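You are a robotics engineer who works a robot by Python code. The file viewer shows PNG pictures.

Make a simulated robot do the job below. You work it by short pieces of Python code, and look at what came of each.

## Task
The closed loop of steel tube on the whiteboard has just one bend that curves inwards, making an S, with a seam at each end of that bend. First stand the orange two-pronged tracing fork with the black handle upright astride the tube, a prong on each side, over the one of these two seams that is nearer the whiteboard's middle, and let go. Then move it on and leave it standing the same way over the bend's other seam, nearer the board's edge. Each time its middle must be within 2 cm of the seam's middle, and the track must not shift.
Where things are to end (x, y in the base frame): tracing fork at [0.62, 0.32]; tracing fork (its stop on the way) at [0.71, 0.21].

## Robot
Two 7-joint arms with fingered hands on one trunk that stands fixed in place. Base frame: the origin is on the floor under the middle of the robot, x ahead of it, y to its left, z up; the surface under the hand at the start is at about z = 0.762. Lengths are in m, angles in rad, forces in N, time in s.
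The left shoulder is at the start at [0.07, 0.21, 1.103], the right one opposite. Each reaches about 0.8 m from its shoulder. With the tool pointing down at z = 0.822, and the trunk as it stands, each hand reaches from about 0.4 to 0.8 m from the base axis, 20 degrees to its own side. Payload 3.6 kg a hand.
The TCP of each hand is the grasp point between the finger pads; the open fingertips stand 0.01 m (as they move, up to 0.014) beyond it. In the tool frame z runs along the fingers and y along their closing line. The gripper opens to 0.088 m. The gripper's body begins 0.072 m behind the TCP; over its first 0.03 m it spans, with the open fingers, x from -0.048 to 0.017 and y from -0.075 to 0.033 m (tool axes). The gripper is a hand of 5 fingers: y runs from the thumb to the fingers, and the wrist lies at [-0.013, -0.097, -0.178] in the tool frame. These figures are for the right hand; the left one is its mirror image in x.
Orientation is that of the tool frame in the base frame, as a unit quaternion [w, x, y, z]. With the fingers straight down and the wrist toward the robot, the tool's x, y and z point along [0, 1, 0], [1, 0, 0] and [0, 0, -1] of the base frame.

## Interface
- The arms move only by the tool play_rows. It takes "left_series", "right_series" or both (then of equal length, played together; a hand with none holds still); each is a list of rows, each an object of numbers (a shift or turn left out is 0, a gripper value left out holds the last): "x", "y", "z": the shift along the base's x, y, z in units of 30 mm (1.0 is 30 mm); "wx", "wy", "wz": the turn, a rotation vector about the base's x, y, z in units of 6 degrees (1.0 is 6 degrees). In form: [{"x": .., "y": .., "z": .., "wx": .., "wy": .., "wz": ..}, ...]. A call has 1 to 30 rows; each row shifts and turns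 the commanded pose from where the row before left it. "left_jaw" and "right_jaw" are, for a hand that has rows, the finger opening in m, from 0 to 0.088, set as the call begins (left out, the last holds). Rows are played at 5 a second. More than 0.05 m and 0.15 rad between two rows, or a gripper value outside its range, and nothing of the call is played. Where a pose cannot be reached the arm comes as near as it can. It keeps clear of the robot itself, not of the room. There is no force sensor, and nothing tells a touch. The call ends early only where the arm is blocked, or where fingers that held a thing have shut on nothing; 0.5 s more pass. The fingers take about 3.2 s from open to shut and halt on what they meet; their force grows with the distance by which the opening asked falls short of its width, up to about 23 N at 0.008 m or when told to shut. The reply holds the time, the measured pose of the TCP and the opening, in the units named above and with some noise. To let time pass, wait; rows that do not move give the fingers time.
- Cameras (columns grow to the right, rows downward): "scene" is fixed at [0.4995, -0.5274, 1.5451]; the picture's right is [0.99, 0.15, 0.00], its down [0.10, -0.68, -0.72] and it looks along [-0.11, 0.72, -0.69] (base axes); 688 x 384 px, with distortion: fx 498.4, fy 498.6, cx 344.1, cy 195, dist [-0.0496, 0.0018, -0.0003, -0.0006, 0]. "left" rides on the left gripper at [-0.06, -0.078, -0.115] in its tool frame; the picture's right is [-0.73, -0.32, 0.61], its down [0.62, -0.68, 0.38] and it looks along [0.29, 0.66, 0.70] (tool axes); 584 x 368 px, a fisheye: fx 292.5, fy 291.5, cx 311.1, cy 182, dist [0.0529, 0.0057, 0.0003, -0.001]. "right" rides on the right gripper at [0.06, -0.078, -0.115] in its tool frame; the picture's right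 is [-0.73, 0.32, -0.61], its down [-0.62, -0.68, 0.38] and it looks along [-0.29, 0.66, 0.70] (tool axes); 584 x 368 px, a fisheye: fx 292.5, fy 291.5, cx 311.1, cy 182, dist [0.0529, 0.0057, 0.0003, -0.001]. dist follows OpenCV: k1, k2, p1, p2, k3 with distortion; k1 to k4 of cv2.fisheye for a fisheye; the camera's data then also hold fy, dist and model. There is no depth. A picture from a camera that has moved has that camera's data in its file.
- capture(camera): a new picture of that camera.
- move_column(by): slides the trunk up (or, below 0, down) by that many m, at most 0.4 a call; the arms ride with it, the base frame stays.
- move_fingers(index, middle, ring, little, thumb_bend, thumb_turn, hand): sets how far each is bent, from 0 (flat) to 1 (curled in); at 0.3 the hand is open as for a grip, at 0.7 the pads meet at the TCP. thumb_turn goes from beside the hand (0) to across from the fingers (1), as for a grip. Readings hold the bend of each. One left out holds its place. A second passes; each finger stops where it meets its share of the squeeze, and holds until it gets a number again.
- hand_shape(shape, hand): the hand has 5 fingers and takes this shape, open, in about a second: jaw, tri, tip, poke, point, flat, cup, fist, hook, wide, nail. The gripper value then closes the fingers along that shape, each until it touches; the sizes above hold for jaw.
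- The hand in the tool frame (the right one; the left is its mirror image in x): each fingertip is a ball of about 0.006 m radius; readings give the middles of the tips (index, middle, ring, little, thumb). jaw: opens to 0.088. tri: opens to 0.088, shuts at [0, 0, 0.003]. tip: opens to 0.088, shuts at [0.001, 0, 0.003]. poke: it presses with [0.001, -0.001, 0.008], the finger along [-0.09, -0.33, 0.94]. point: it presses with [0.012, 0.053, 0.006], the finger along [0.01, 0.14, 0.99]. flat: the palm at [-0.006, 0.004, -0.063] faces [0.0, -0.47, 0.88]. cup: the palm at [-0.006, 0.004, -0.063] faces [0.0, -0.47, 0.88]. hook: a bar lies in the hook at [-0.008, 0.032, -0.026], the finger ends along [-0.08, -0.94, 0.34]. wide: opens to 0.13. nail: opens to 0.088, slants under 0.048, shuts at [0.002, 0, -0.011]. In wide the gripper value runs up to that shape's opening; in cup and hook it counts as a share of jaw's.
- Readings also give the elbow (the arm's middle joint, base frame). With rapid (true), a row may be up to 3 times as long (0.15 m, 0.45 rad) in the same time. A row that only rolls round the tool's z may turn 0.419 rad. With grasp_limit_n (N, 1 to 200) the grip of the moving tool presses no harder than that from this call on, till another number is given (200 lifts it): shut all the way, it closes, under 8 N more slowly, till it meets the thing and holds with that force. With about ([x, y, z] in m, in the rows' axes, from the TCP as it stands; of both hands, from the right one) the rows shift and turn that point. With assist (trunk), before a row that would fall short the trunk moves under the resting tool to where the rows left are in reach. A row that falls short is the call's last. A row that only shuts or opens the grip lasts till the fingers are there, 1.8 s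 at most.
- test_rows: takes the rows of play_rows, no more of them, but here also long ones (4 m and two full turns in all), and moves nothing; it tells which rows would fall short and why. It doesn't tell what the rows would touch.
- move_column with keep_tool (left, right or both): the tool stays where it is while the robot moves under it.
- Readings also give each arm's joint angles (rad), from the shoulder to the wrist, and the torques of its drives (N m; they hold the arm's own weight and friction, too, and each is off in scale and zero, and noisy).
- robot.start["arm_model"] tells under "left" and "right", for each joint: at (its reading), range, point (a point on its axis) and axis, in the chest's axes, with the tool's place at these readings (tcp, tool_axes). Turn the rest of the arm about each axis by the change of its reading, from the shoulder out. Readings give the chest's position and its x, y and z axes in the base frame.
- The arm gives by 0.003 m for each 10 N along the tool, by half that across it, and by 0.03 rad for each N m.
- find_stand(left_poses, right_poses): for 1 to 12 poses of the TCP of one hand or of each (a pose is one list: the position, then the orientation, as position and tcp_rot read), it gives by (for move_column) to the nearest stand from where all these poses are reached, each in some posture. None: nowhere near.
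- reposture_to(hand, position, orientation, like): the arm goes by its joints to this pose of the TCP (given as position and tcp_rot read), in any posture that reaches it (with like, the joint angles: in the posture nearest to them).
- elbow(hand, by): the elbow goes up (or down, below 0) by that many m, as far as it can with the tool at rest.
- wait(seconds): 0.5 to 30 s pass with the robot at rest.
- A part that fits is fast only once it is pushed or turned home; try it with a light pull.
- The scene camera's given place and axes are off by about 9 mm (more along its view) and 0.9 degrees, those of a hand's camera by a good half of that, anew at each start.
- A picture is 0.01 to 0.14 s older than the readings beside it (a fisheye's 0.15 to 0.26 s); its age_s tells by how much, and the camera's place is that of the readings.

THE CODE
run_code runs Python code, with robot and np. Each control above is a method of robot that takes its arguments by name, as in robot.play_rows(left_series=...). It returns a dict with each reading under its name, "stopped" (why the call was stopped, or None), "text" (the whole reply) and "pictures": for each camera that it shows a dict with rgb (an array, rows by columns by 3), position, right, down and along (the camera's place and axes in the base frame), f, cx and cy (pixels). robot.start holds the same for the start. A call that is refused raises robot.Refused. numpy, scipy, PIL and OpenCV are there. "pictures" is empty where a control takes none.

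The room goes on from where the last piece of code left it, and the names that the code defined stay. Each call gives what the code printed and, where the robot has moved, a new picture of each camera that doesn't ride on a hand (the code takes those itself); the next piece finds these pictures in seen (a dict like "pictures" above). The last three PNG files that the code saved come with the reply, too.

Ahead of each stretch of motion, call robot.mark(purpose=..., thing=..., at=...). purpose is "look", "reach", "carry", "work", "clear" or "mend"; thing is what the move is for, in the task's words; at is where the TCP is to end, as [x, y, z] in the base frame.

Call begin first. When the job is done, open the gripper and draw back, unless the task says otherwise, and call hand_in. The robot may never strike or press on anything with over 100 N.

Request:
begin()

```text
The code runs in /workdir/runs/start0.
t: 0.0
left_position: [0.4557, 0.2807, 0.9738]
left_tcp_rot: [-0.001, 0.707, 0.707, 0.0]
left_grip_width: 0.0877
left_shape: jaw
left_bend: [0.3, 0.3, 0.3, 0.3, 0.3, 0.97]
left_fingertips: [[-0.0051, 0.0485, 0.0023], [0.0087, 0.0502, 0.0029], [0.0235, 0.0499, 0.0006], [0.0349, 0.0482, -0.0159], [0.0002, -0.0499, 0.002]]
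left_joint angles: [1.162, 1.333, -0.939, 2.288, 1.14, -1.41, 0.915]
left_joint torques: [7.82, 3.8, 6.59, -0.31, -0.46, 0.27, 0.03]
left_elbow: [0.1634, 0.5012, 1.0817]
right_position: [0.566, -0.0585, 1.0476]
right_tcp_rot: [0.0, 0.707, 0.707, -0.001]
right_grip_width: 0.0878
right_shape: jaw
right_bend: [0.3, 0.3, 0.3, 0.3, 0.3, 0.97]
right_fingertips: [[0.0054, 0.0493, 0.0024], [-0.0087, 0.0498, 0.0031], [-0.022, 0.05, -0.0001], [-0.0356, 0.0473, -0.0163], [0.0, -0.0497, 0.0008]]
right_joint angles: [1.918, 0.506, -1.625, 1.709, 1.281, -1.412, 1.234]
right_joint torques: [12.59, -0.14, 5.52, -0.62, -0.44, 0.18, 0.03]
right_elbow: [0.3389, -0.3355, 1.1968]
trunk travel left (down, up): [-0.639, 0.301]
chest position: [0.0031, 0.0011, 1.1039]
chest axes: [[1.0, -0.0002, -0.0027], [0.0002, 1.0, -0.0009], [0.0027, 0.0009, 1.0]]
at 0 s; pictures: scene
```

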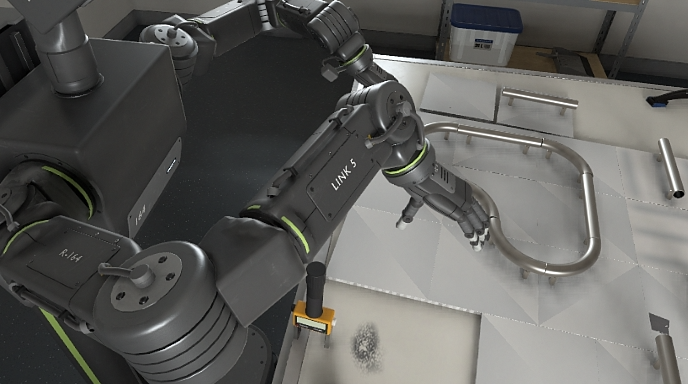

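```python
from PIL import Image
import cv2
print(robot.start.keys())
P={}
for c in ['scene','left','right']:
    r=robot.capture(camera=c)
    p=r['pictures'][c]; P[c]=p
    print({k:v for k,v in p.items() if k!='rgb'})
    Image.fromarray(p['rgb']).resize((p['rgb'].shape[1]*2,p['rgb'].shape[0]*2),Image.LANCZOS).save(f'{c}0.png')
print(robot.start['arm_model'])
```

```text
dict_keys(['stopped', 'text', 't', 'left_position', 'left_tcp_rot', 'left_grip_width', 'left_shape', 'left_bend', 'left_fingertips', 'left_joint angles', 'left_joint torques', 'left_elbow', 'right_position', 'right_tcp_rot', 'right_grip_width', 'right_shape', 'right_bend', 'right_fingertips', 'right_joint angles', 'right_joint torques', 'right_elbow', 'trunk travel left (down, up)', 'chest position', 'chest axes', 'pictures', 'arm_model'])
{'position': array([ 0.4995, -0.5274,  1.5451]), 'right': array([0.9887, 0.15  , 0.    ]), 'down': array([ 0.1035, -0.682 , -0.724 ]), 'along': array([-0.1086,  0.7158, -0.6898]), 'f': 498.4, 'cx': 344.1, 'cy': 195.0, 'fy': 498.6, 'dist': array([-0.0496,  0.0018, -0.0003, -0.0006,  0.    ]), 'model': 'radial', 'age_s': 0.11}
{'position': array([0.3757, 0.2212, 1.0886]), 'right': array([-0.3236, -0.7261, -0.6066]), 'down': array([-0.6812,  0.6237, -0.3832]), 'along': array([ 0.6567,  0.2892, -0.6965]), 'f': 292.5, 'cx': 311.1, 'cy': 182.0, 'fy': 291.5, 'dist': array([ 0.0529,  0.0057,  0.0003, -0.001 ]), 'model': 'fisheye', 'age_s': 0.241}
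{'position': array([ 4.8620e-01, -3.0000e-04,  1.1632e+00]), 'right': array([ 0.3242, -0.7243,  0.6086]), 'down': array([-0.6809, -0.6252, -0.3814]), 'along': array([ 0.6567, -0.2907, -0.6958]), 'f': 292.5, 'cx': 311.1, 'cy': 182.0, 'fy': 291.5, 'dist': array([ 0.0529,  0.0057,  0.0003, -0.001 ]), 'model': 'fisheye', 'age_s': 0.177}
{'left': {'at': [1.16256, 1.33291, -0.93951, 2.28882, 1.13987, -1.4097, 0.91543], 'range': [[-1.15192, 2.96706], [-0.40143, 2.56563], [-2.56563, 2.56563], [0.03491, 2.51327], [-2.86234, 2.86234], [-1.41372, 1.41372], [-3.00197, 3.00197]], 'point': [[0.0671, 0.1414, 0.0005], [0.0671, 0.2093, 0.0005], [0.087, 0.2988, -0.008], [0.1612, 0.5019, -0.021], [0.2379, 0.4466, 0.0034], [0.3519, 0.2916, 0.0501], [0.3852, 0.2916, 0.0063]], 'axis': [[0.0, -1.0, -0.0009], [0.3946, -0.0008, 0.9189], [-0.2165, -0.9719, 0.0921], [0.2085, -0.1382, -0.9682], [-0.5758, 0.7829, -0.2358], [-0.6312, -0.6089, -0.4805], [-0.6053, -0.0006, 0.796]], 'slides': [False, False, False, False, False, False, False], 'tcp': [0.4496, 0.2791, -0.1273], 'tool_axes': [[0.0003, 1.0, 0.0009], [1.0, -0.0003, 0.0044], [0.0044, 0.0009, -1.0]]}, 'right': {'at': [1.91864, 0.50632, -1.62525, 1.70955, 1.28055, -1.41267, 1.23325], 'range': [[-1.15192, 2.96706], [-0.40143, 2.56563], [-2.56563, 2.56563], [0.03491, 2.51327], [-2.86234, 2.86234], [-1.41372, 1.41372], [-3.00197, 3.00197]], 'point': [[0.0671, -0.1433, 0.0002], [0.0671, -0.2113, 0.0001], [0.1427, -0.2559, 0.0277], [0.3328, -0.3347, 0.0955], [0.3915, -0.2583, 0.1115], [0.4619, -0.0738, 0.126], [0.4952, -0.0737, 0.0822]], 'axis': [[0.0, -1.0, -0.0009], [0.3434, 0.0008, -0.9392], [0.8214, -0.4852, 0.2999], [-0.3181, 0.0468, 0.9469], [0.3553, 0.9319, 0.0733], [0.7512, -0.3314, 0.5709], [0.6053, 0.0008, -0.796]], 'slides': [False, False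, False, False, False, False, False], 'tcp': [0.5595, -0.061, -0.0514], 'tool_axes': [[-0.0003, 1.0, 0.0008], [1.0, 0.0003, 0.0044], [0.0044, 0.0008, -1.0]]}}
at 0 s; pictures: scene0.png, left0.png, right0.png
```

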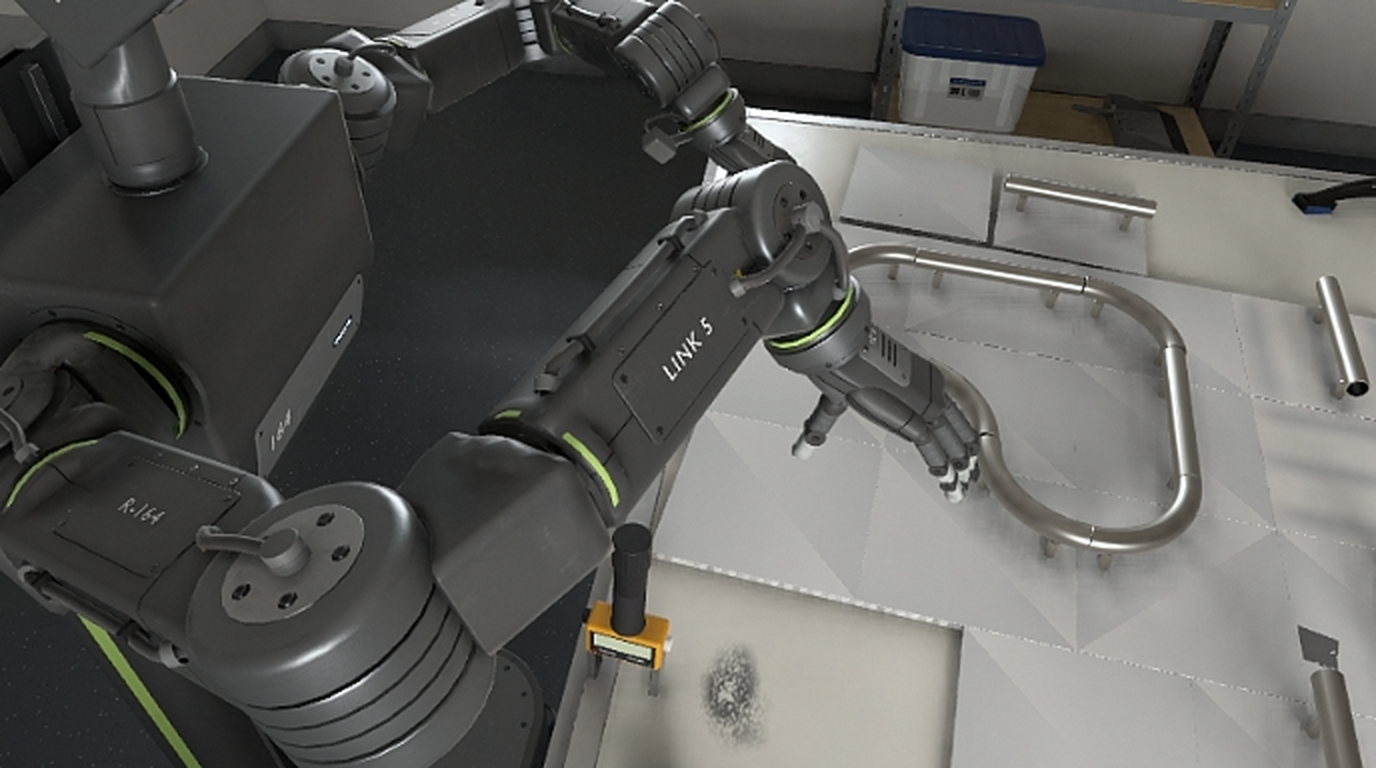

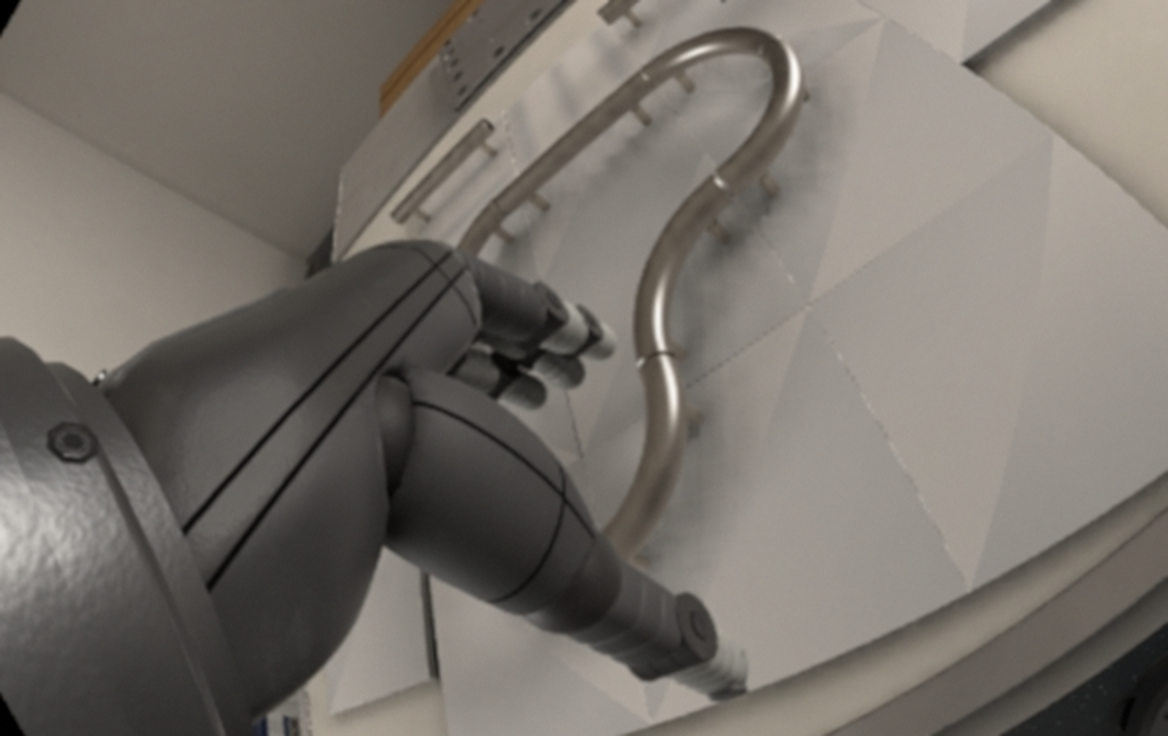

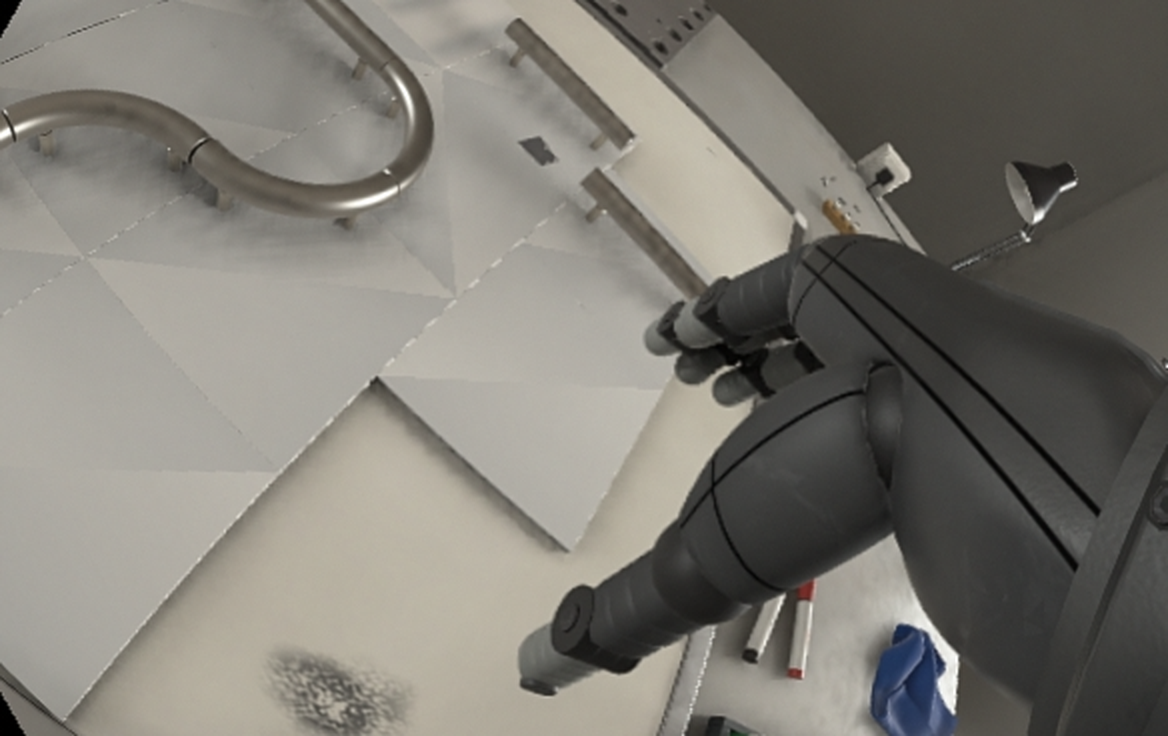

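```python
def ray(p,u,v):
    K=np.array([[p['f'],0,p['cx']],[0,p['fy'],p['cy']],[0,0,1]])
    pt=np.array([[[u,v]]],float)
    if p['model']=='fisheye': n=cv2.fisheye.undistortPoints(pt,K,np.array(p['dist']))[0,0]
    else: n=cv2.undistortPoints(pt,K,np.array(p['dist']))[0,0]
    d=n[0]*np.array(p['right'])+n[1]*np.array(p['down'])+np.array(p['along'])
    return np.array(p['position']),d/np.linalg.norm(d)
def onz(p,u,v,z):
    o,d=ray(p,u,v); return o+d*(z-o[2])/d[2]
def proj(p,X):
    X=np.atleast_2d(X).astype(float)
    K=np.array([[p['f'],0,p['cx']],[0,p['fy'],p['cy']],[0,0,1]])
    Rm=np.array([p['right'],p['down'],p['along']]); Xc=(X-np.array(p['position']))@Rm.T
    if p['model']=='fisheye': uv=cv2.fisheye.projectPoints(Xc.reshape(-1,1,3),np.zeros(3),np.zeros(3),K,np.array(p['dist']))[0]
    else: uv=cv2.projectPoints(Xc.reshape(-1,1,3),np.zeros(3),np.zeros(3),K,np.array(p['dist']))[0]
    return uv.reshape(-1,2)
def tri(obs):
    A=np.zeros((3,3));b=np.zeros(3);rs=[]
    for p,u,v in obs:
        o,d=ray(p,u,v);M=np.eye(3)-np.outer(d,d);A+=M;b+=M@o;rs.append((o,M))
    X=np.linalg.solve(A,b)
    return X,[round(float(np.linalg.norm(M@(X-o))),4) for o,M in rs]
def crop(p,x0,y0,x1,y1,s,name,grid=10):
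    im=Image.fromarray(p['rgb'][y0:y1,x0:x1]).resize(((x1-x0)*s,(y1-y0)*s),Image.BICUBIC)
    a=np.array(im).copy()
    if grid:
        for x in range((x0//grid+1)*grid,x1,grid):
            X=int((x-x0+.5)*s);cv2.line(a,(X,0),(X,8),(255,0,0),1);cv2.putText(a,str(x),(X-12,20),0,0.38,(255,0,0),1)
        for y in range((y0//grid+1)*grid,y1,grid):
            Y=int((y-y0+.5)*s);cv2.line(a,(0,Y),(8,Y),(255,0,0),1);cv2.putText(a,str(y),(10,Y+4),0,0.38,(255,0,0),1)
    Image.fromarray(a).save(name)
np.set_printoptions(precision=4,suppress=True)
S,L,Rr=P['scene'],P['left'],P['right']
print('seam1',tri([(S,493,217),(L,360,91),(Rr,99,74.5)]))
print('seam1 hands',tri([(L,360,91),(Rr,99,74.5)]))
print('seam2',tri([(L,328,178),(Rr,5,62)]))
print('tile corner',tri([(S,481,313),(L,483,33),(Rr,188,188)]))
print('tile corner2',tri([(L,405,152),(Rr,43,128)]))
ims=[robot.capture(camera='scene')['pictures']['scene']['rgb'].astype(float) for i in range(6)]
S2=dict(S);S2['rgb']=np.mean(ims,0).astype(np.uint8)
crop(S2,275,250,365,365,9,'a.png')
crop(S2,400,100,620,300,5,'b.png')
```

```text
seam1 (array([0.6966, 0.2041, 0.8239]), [0.0042, 0.002, 0.0046])
seam1 hands (array([0.7045, 0.2062, 0.8181]), [0.0007, 0.0007])
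seam2 (array([0.6207, 0.3118, 0.8151]), [0.0011, 0.0011])
tile corner (array([0.6751, 0.0055, 0.7765]), [0.0066, 0.0019, 0.008])
tile corner2 (array([0.6091, 0.2158, 0.7708]), [0.0026, 0.0026])
at 0 s; pictures: a.png, b.png
```

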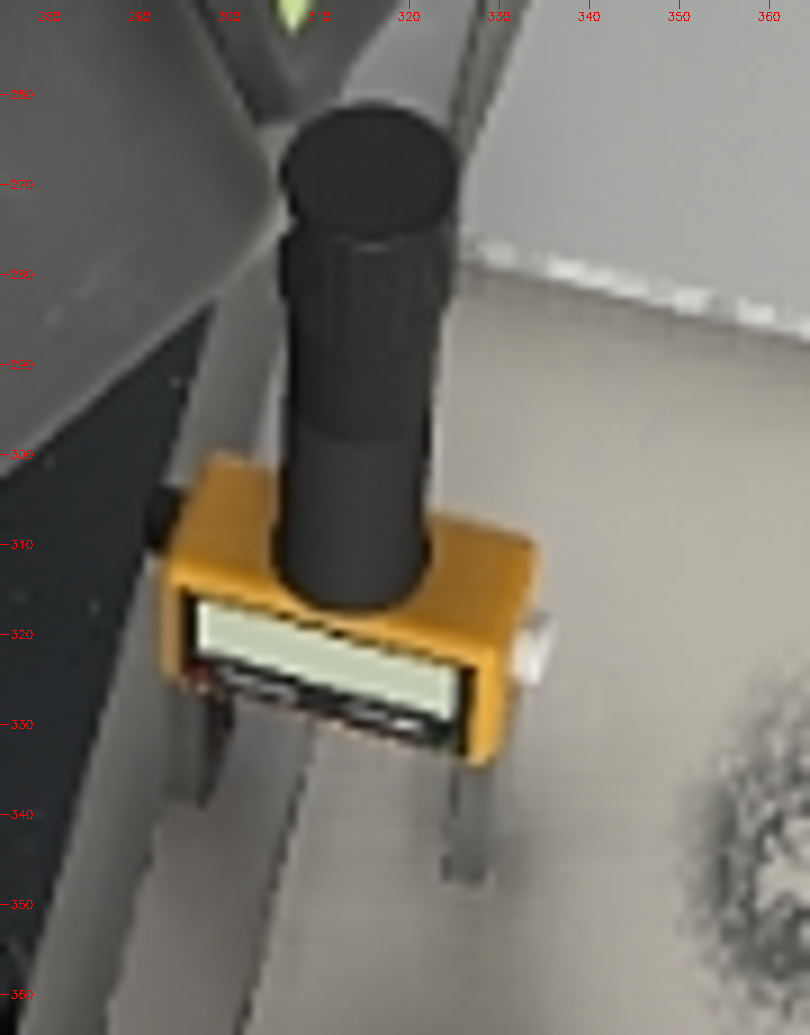

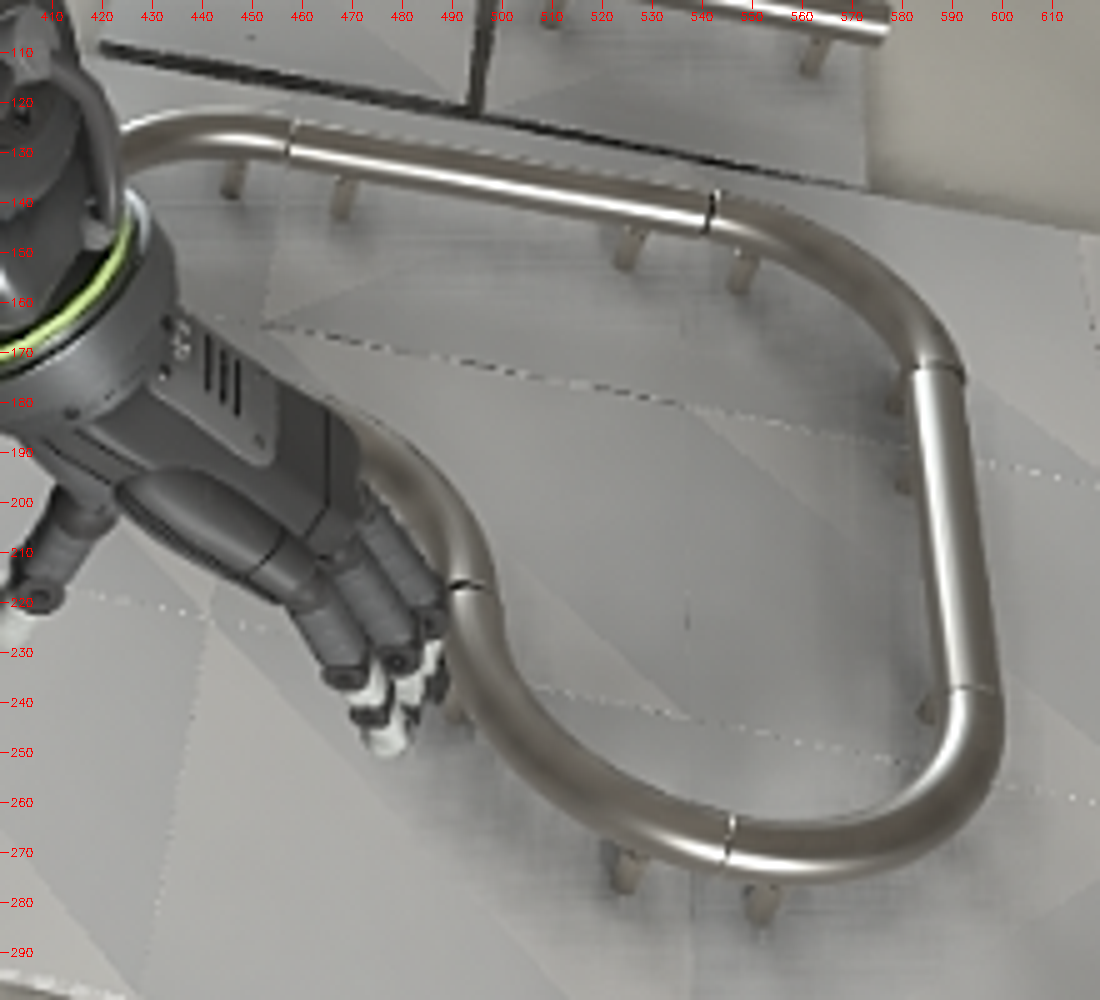

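```python
for z in [0.75,0.762,0.77]:
    print(z,'prongs',onz(S,296,339,z),onz(S,326.5,347.5,z))
def ortho(p,x0,x1,y0,y1,z,res=0.001):
    xs=np.arange(x1,x0,-res); ys=np.arange(y1,y0,-res)
    Y,X=np.meshgrid(ys,xs)
    pts=np.stack([X.ravel(),Y.ravel(),np.full(X.size,z)],1)
    uv=proj(p,pts).astype(np.float32)
    bad=(pts-p['position'])@p['along']<0.01
    uv[bad]=-10
    a=cv2.remap(p['rgb'],uv[:,0].reshape(X.shape),uv[:,1].reshape(X.shape),cv2.INTER_CUBIC).copy()
    for x in np.arange(np.ceil(x0*10)/10,x1,0.1):
        for y in np.arange(np.ceil(y0*10)/10,y1,0.1):
            c=(int(round((y1-y)/res)),int(round((x1-x)/res)))
            cv2.drawMarker(a,c,(255,0,0),0,7,1); cv2.putText(a,f'{x:.1f},{y:.1f}',(c[0]+3,c[1]-3),0,0.33,(255,0,0),1)
    return a
Image.fromarray(ortho(S2,0.3,1.15,-0.35,0.8,0.768)).save('a.png')
Image.fromarray(ortho(L,0.3,1.15,-0.35,0.8,0.768)).save('b.png')
Image.fromarray(ortho(Rr,0.3,1.15,-0.35,0.8,0.768)).save('c.png')
```

```text
0.75 prongs [ 0.3454 -0.0827  0.75  ] [ 0.4021 -0.0909  0.75  ]
0.762 prongs [ 0.3478 -0.0894  0.762 ] [ 0.4035 -0.0975  0.762 ]
0.77 prongs [ 0.3493 -0.0939  0.77  ] [ 0.4045 -0.1019  0.77  ]
at 0 s; pictures: a.png, b.png, c.png
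```

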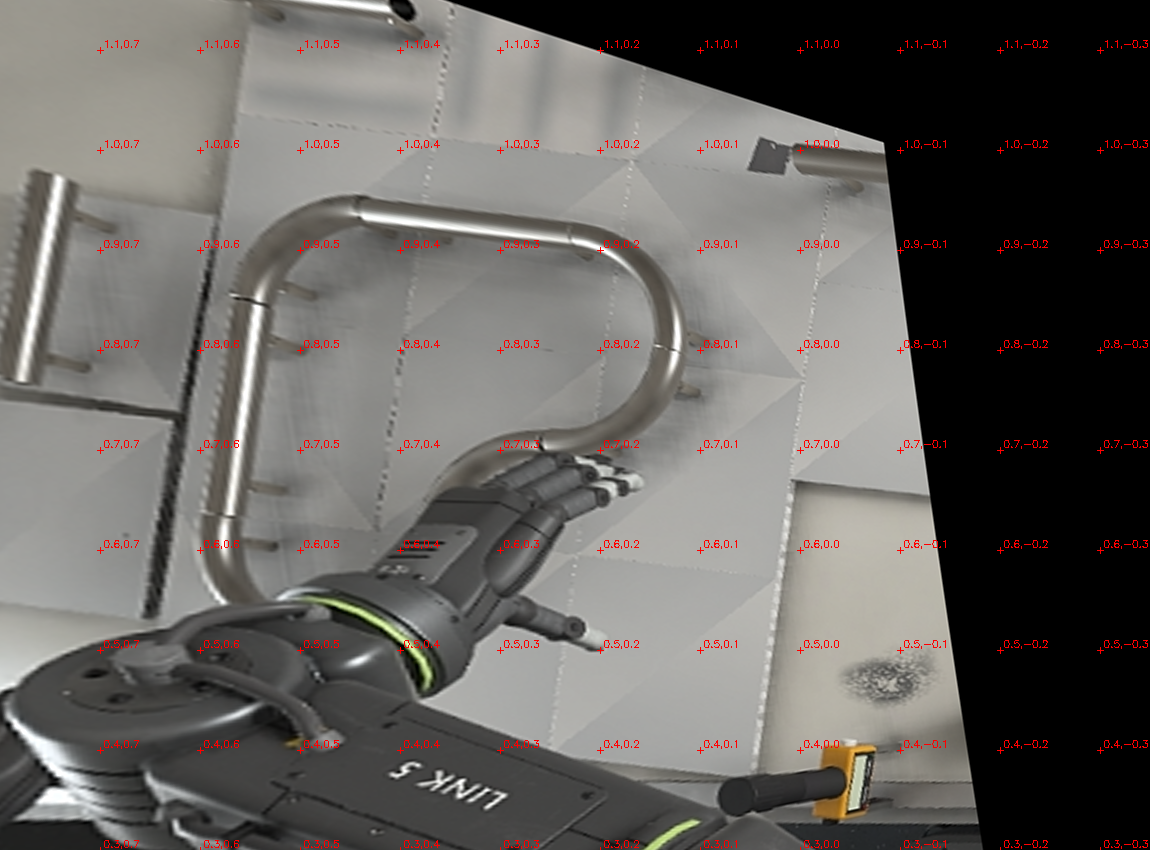

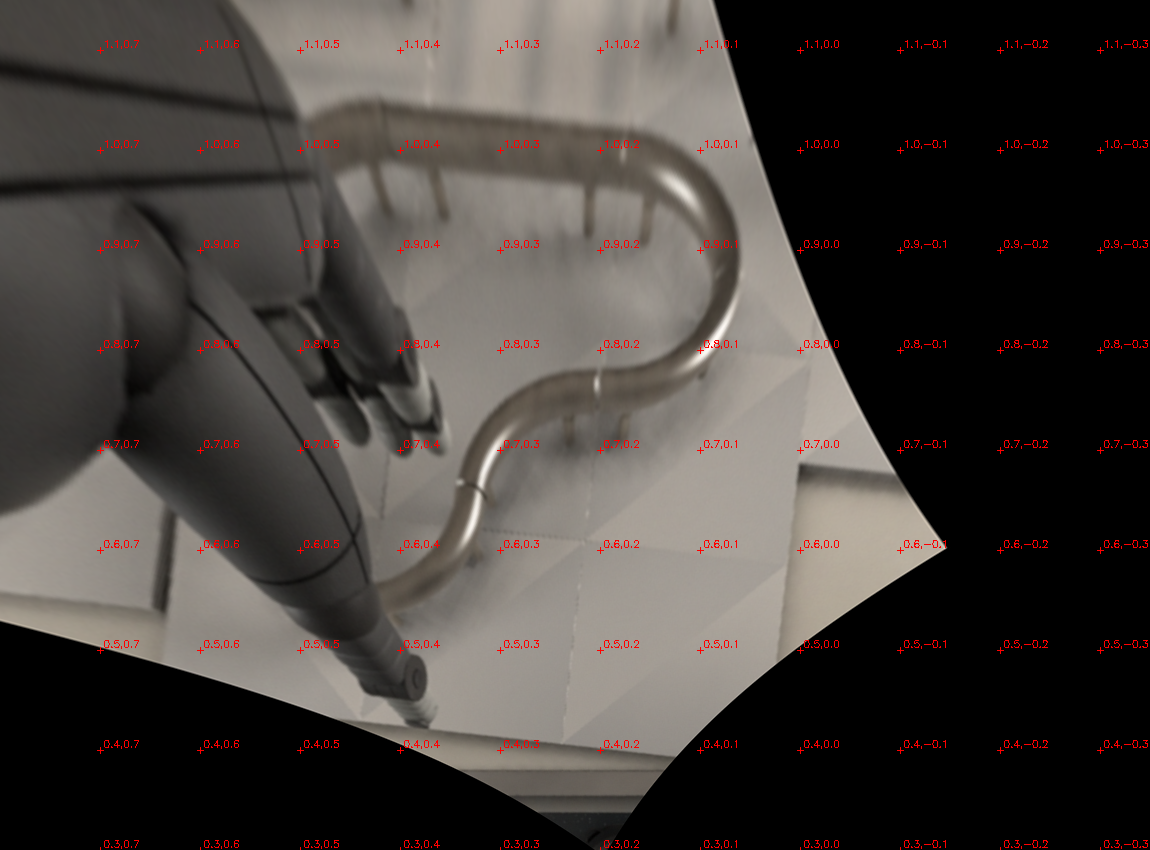

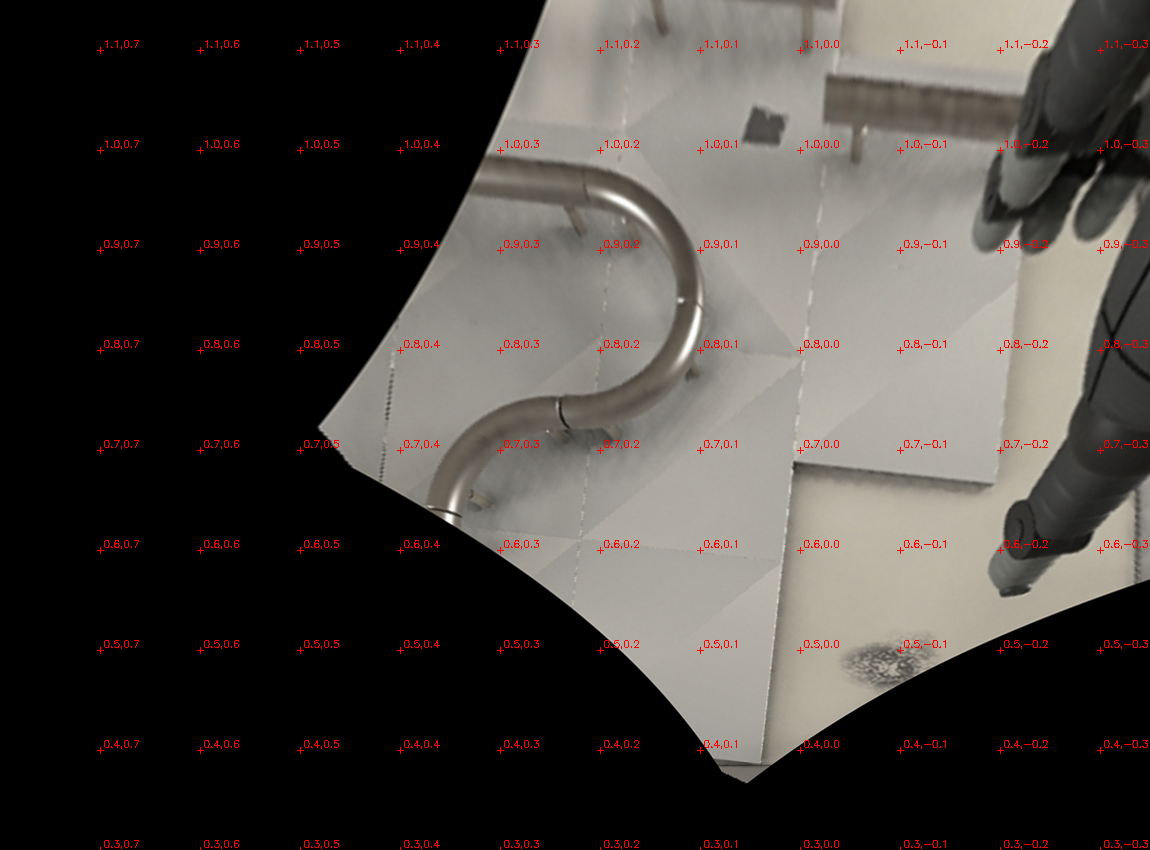

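```python
def cap(c,n=5):
    ps=[robot.capture(camera=c) for i in range(n)]
    p=dict(ps[-1]['pictures'][c]); p['rgb']=np.mean([q['pictures'][c]['rgb'].astype(float) for q in ps],0).round().astype(np.uint8)
    for k in ['position','right','down','along']: p[k]=np.mean([q['pictures'][c][k] for q in ps],0)
    p['st']={k:np.mean([np.array(q[k])*(np.sign(np.dot(q[k],ps[0][k])) if 'rot' in k else 1) for q in ps],0) for k in ['left_position','left_tcp_rot','right_position','right_tcp_rot','left_fingertips','right_fingertips']}
    return p
S0=cap('scene',8);L0=cap('left',8);R0=cap('right',8)
print(S0['st'])
crop(R0,0,0,300,200,5,'a.png')
crop(L0,220,0,584,240,4,'b.png')
crop(S0,320,190,688,384,4,'c.png')
```

```text
Traceback (most recent call last):
  File "code4", line 8, in <module>
    S0=cap('scene',8);L0=cap('left',8);R0=cap('right',8)
  File "code4", line 6, in cap
    p['st']={k:np.mean([np.array(q[k])*(np.sign(np.dot(q[k],ps[0][k])) if 'rot' in k else 1) for q in ps],0) for k in ['left_position','left_tcp_rot','right_position','right_tcp_rot','left_fingertips','right_fingertips']}
                                 ~^^^
KeyError: 'left_position'
at 0 s; pictures: none, as the robot has not moved
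```

```python
r=robot.capture(camera='scene');print(r.keys(),r['text'])
def cap(c,n=5):
    ps=[robot.capture(camera=c) for i in range(n)]
    p=dict(ps[-1]['pictures'][c]); p['rgb']=np.mean([q['pictures'][c]['rgb'].astype(float) for q in ps],0).round().astype(np.uint8)
    for k in ['position','right','down','along']: p[k]=np.mean([q['pictures'][c][k] for q in ps],0)
    return p
S0=cap('scene',8);L0=cap('left',8);R0=cap('right',8)
crop(R0,0,0,300,200,5,'a.png')
crop(L0,220,0,584,240,4,'b.png')
crop(S0,320,190,688,384,4,'c.png')
```

```text
dict_keys(['stopped', 'text', 'taken', 'pictures']) taken
at 0 s; pictures: a.png, b.png, c.png
```

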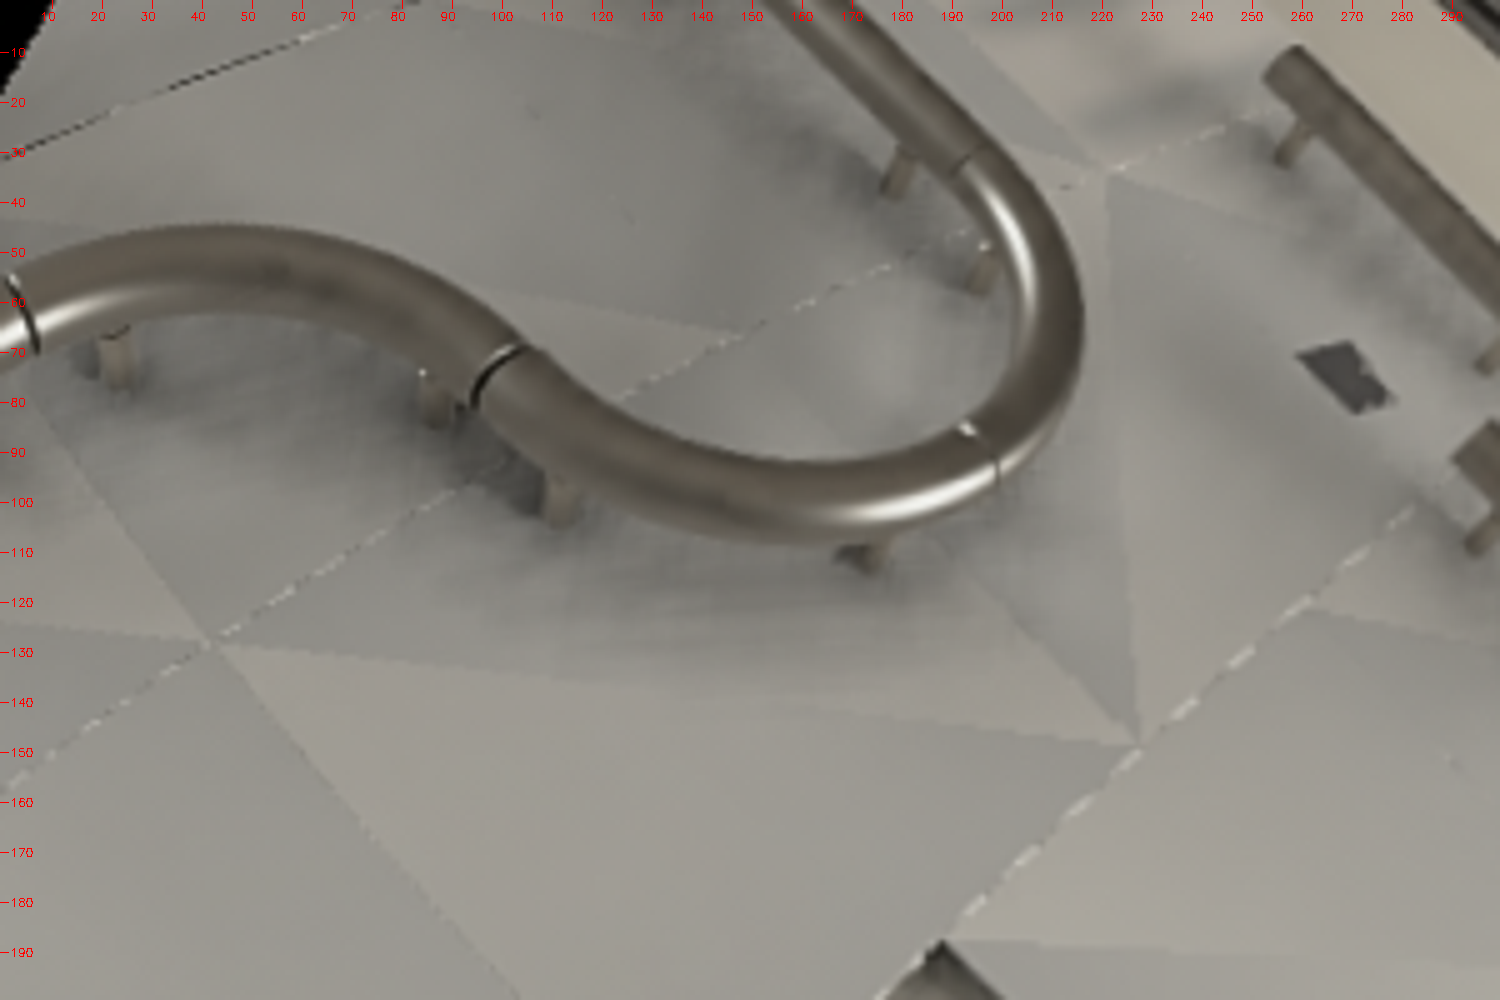

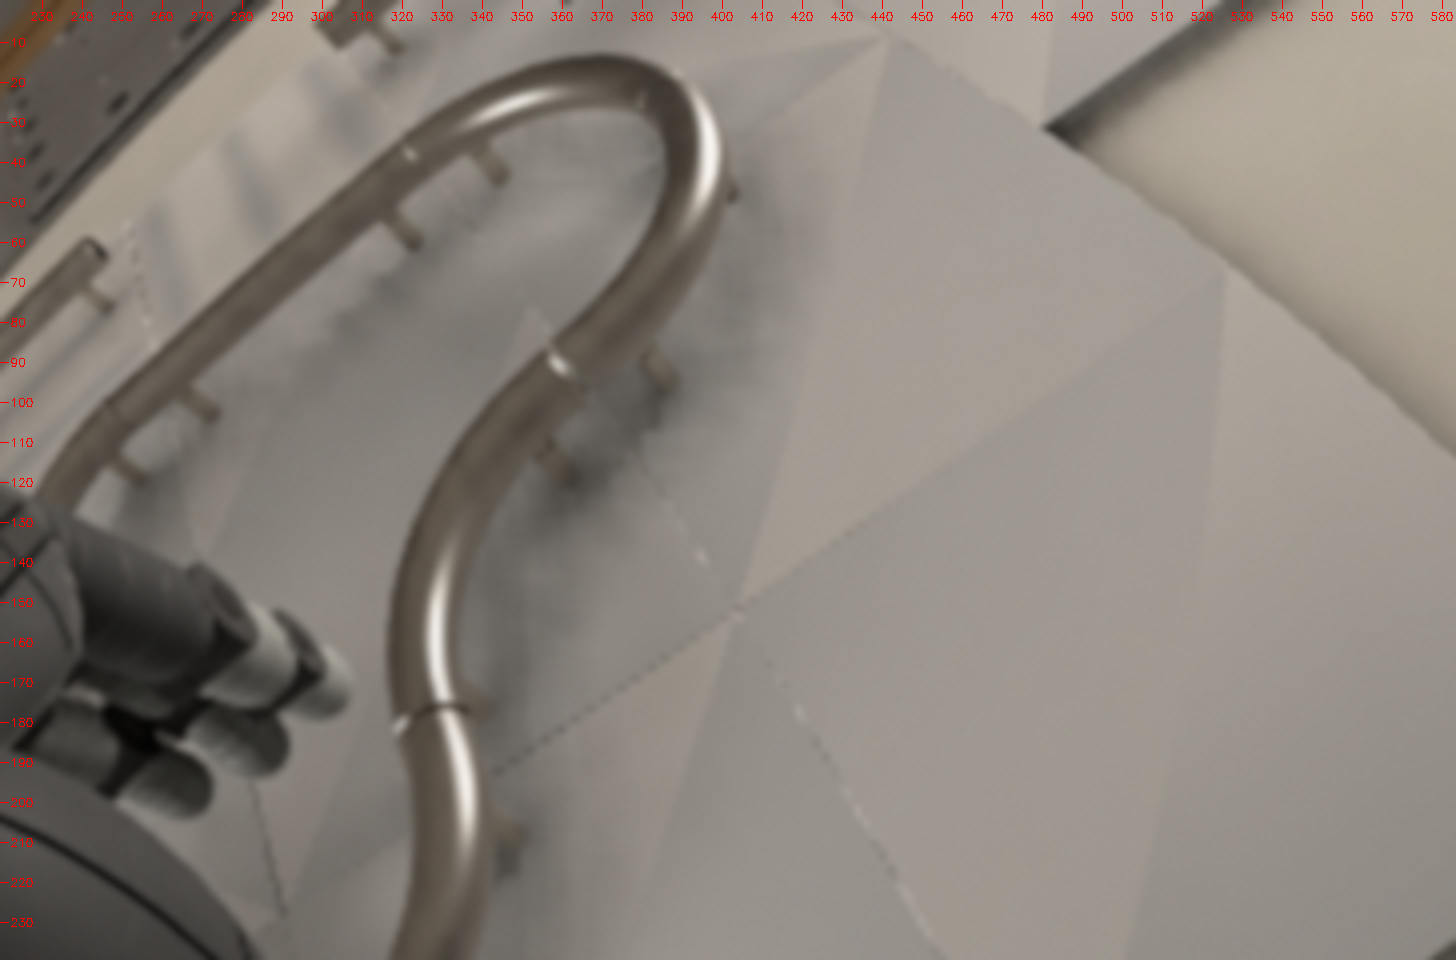

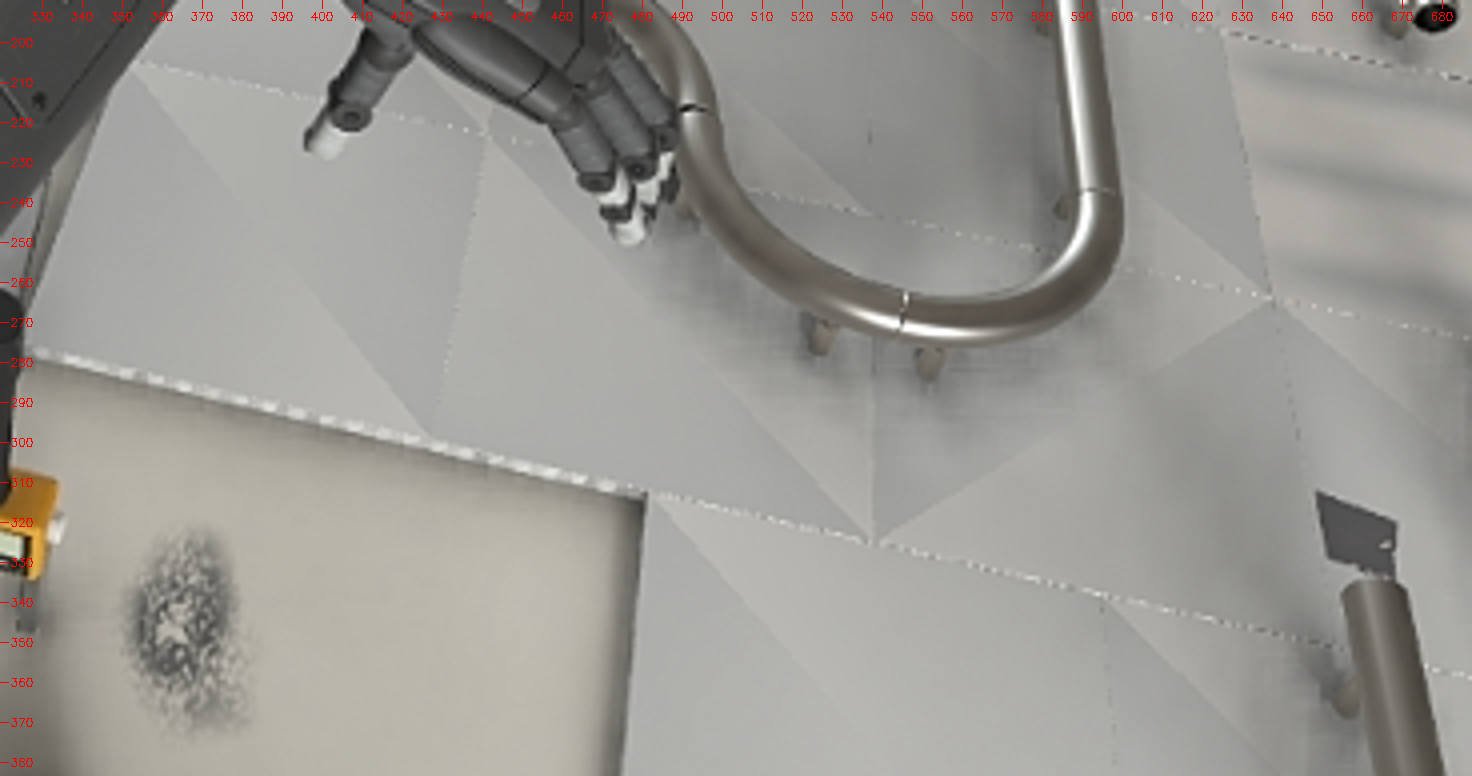

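```python
from scipy.spatial.transform import Rotation as Rot
def q2R(q): return Rot.from_quat([q[1],q[2],q[3],q[0]]).as_matrix()
def R2q(R):
    q=Rot.from_matrix(R).as_quat(); return [float(q[3]),float(q[0]),float(q[1]),float(q[2])]
st=robot.start
def tips(st,h): return np.array(st[h+'_position'])+np.array(st[h+'_fingertips'])@q2R(st[h+'_tcp_rot']).T
def cropm(p,x0,y0,x1,y1,s,name,pts=None,lines=None):
    crop(p,x0,y0,x1,y1,s,name)
    a=np.array(Image.open(name)).copy()
    f=lambda uv:(int(round((uv[0]-x0+.5)*s)),int(round((uv[1]-y0+.5)*s)))
    if pts is not None:
        for uv in proj(p,pts): cv2.drawMarker(a,f(uv),(0,255,0),0,10,1)
    if lines is not None:
        for l in lines:
            uv=proj(p,l)
            for i in range(len(uv)-1): cv2.line(a,f(uv[i]),f(uv[i+1]),(0,255,255),1,cv2.LINE_AA)
    Image.fromarray(a).save(name)
cropm(R0,240,130,420,368,5,'a.png',tips(st,'right'))
cropm(L0,220,130,400,368,5,'b.png',tips(st,'left'))
cropm(S0,385,195,505,265,10,'c.png',tips(st,'right'))
```

```text
at 0 s; pictures: a.png, b.png, c.png
```

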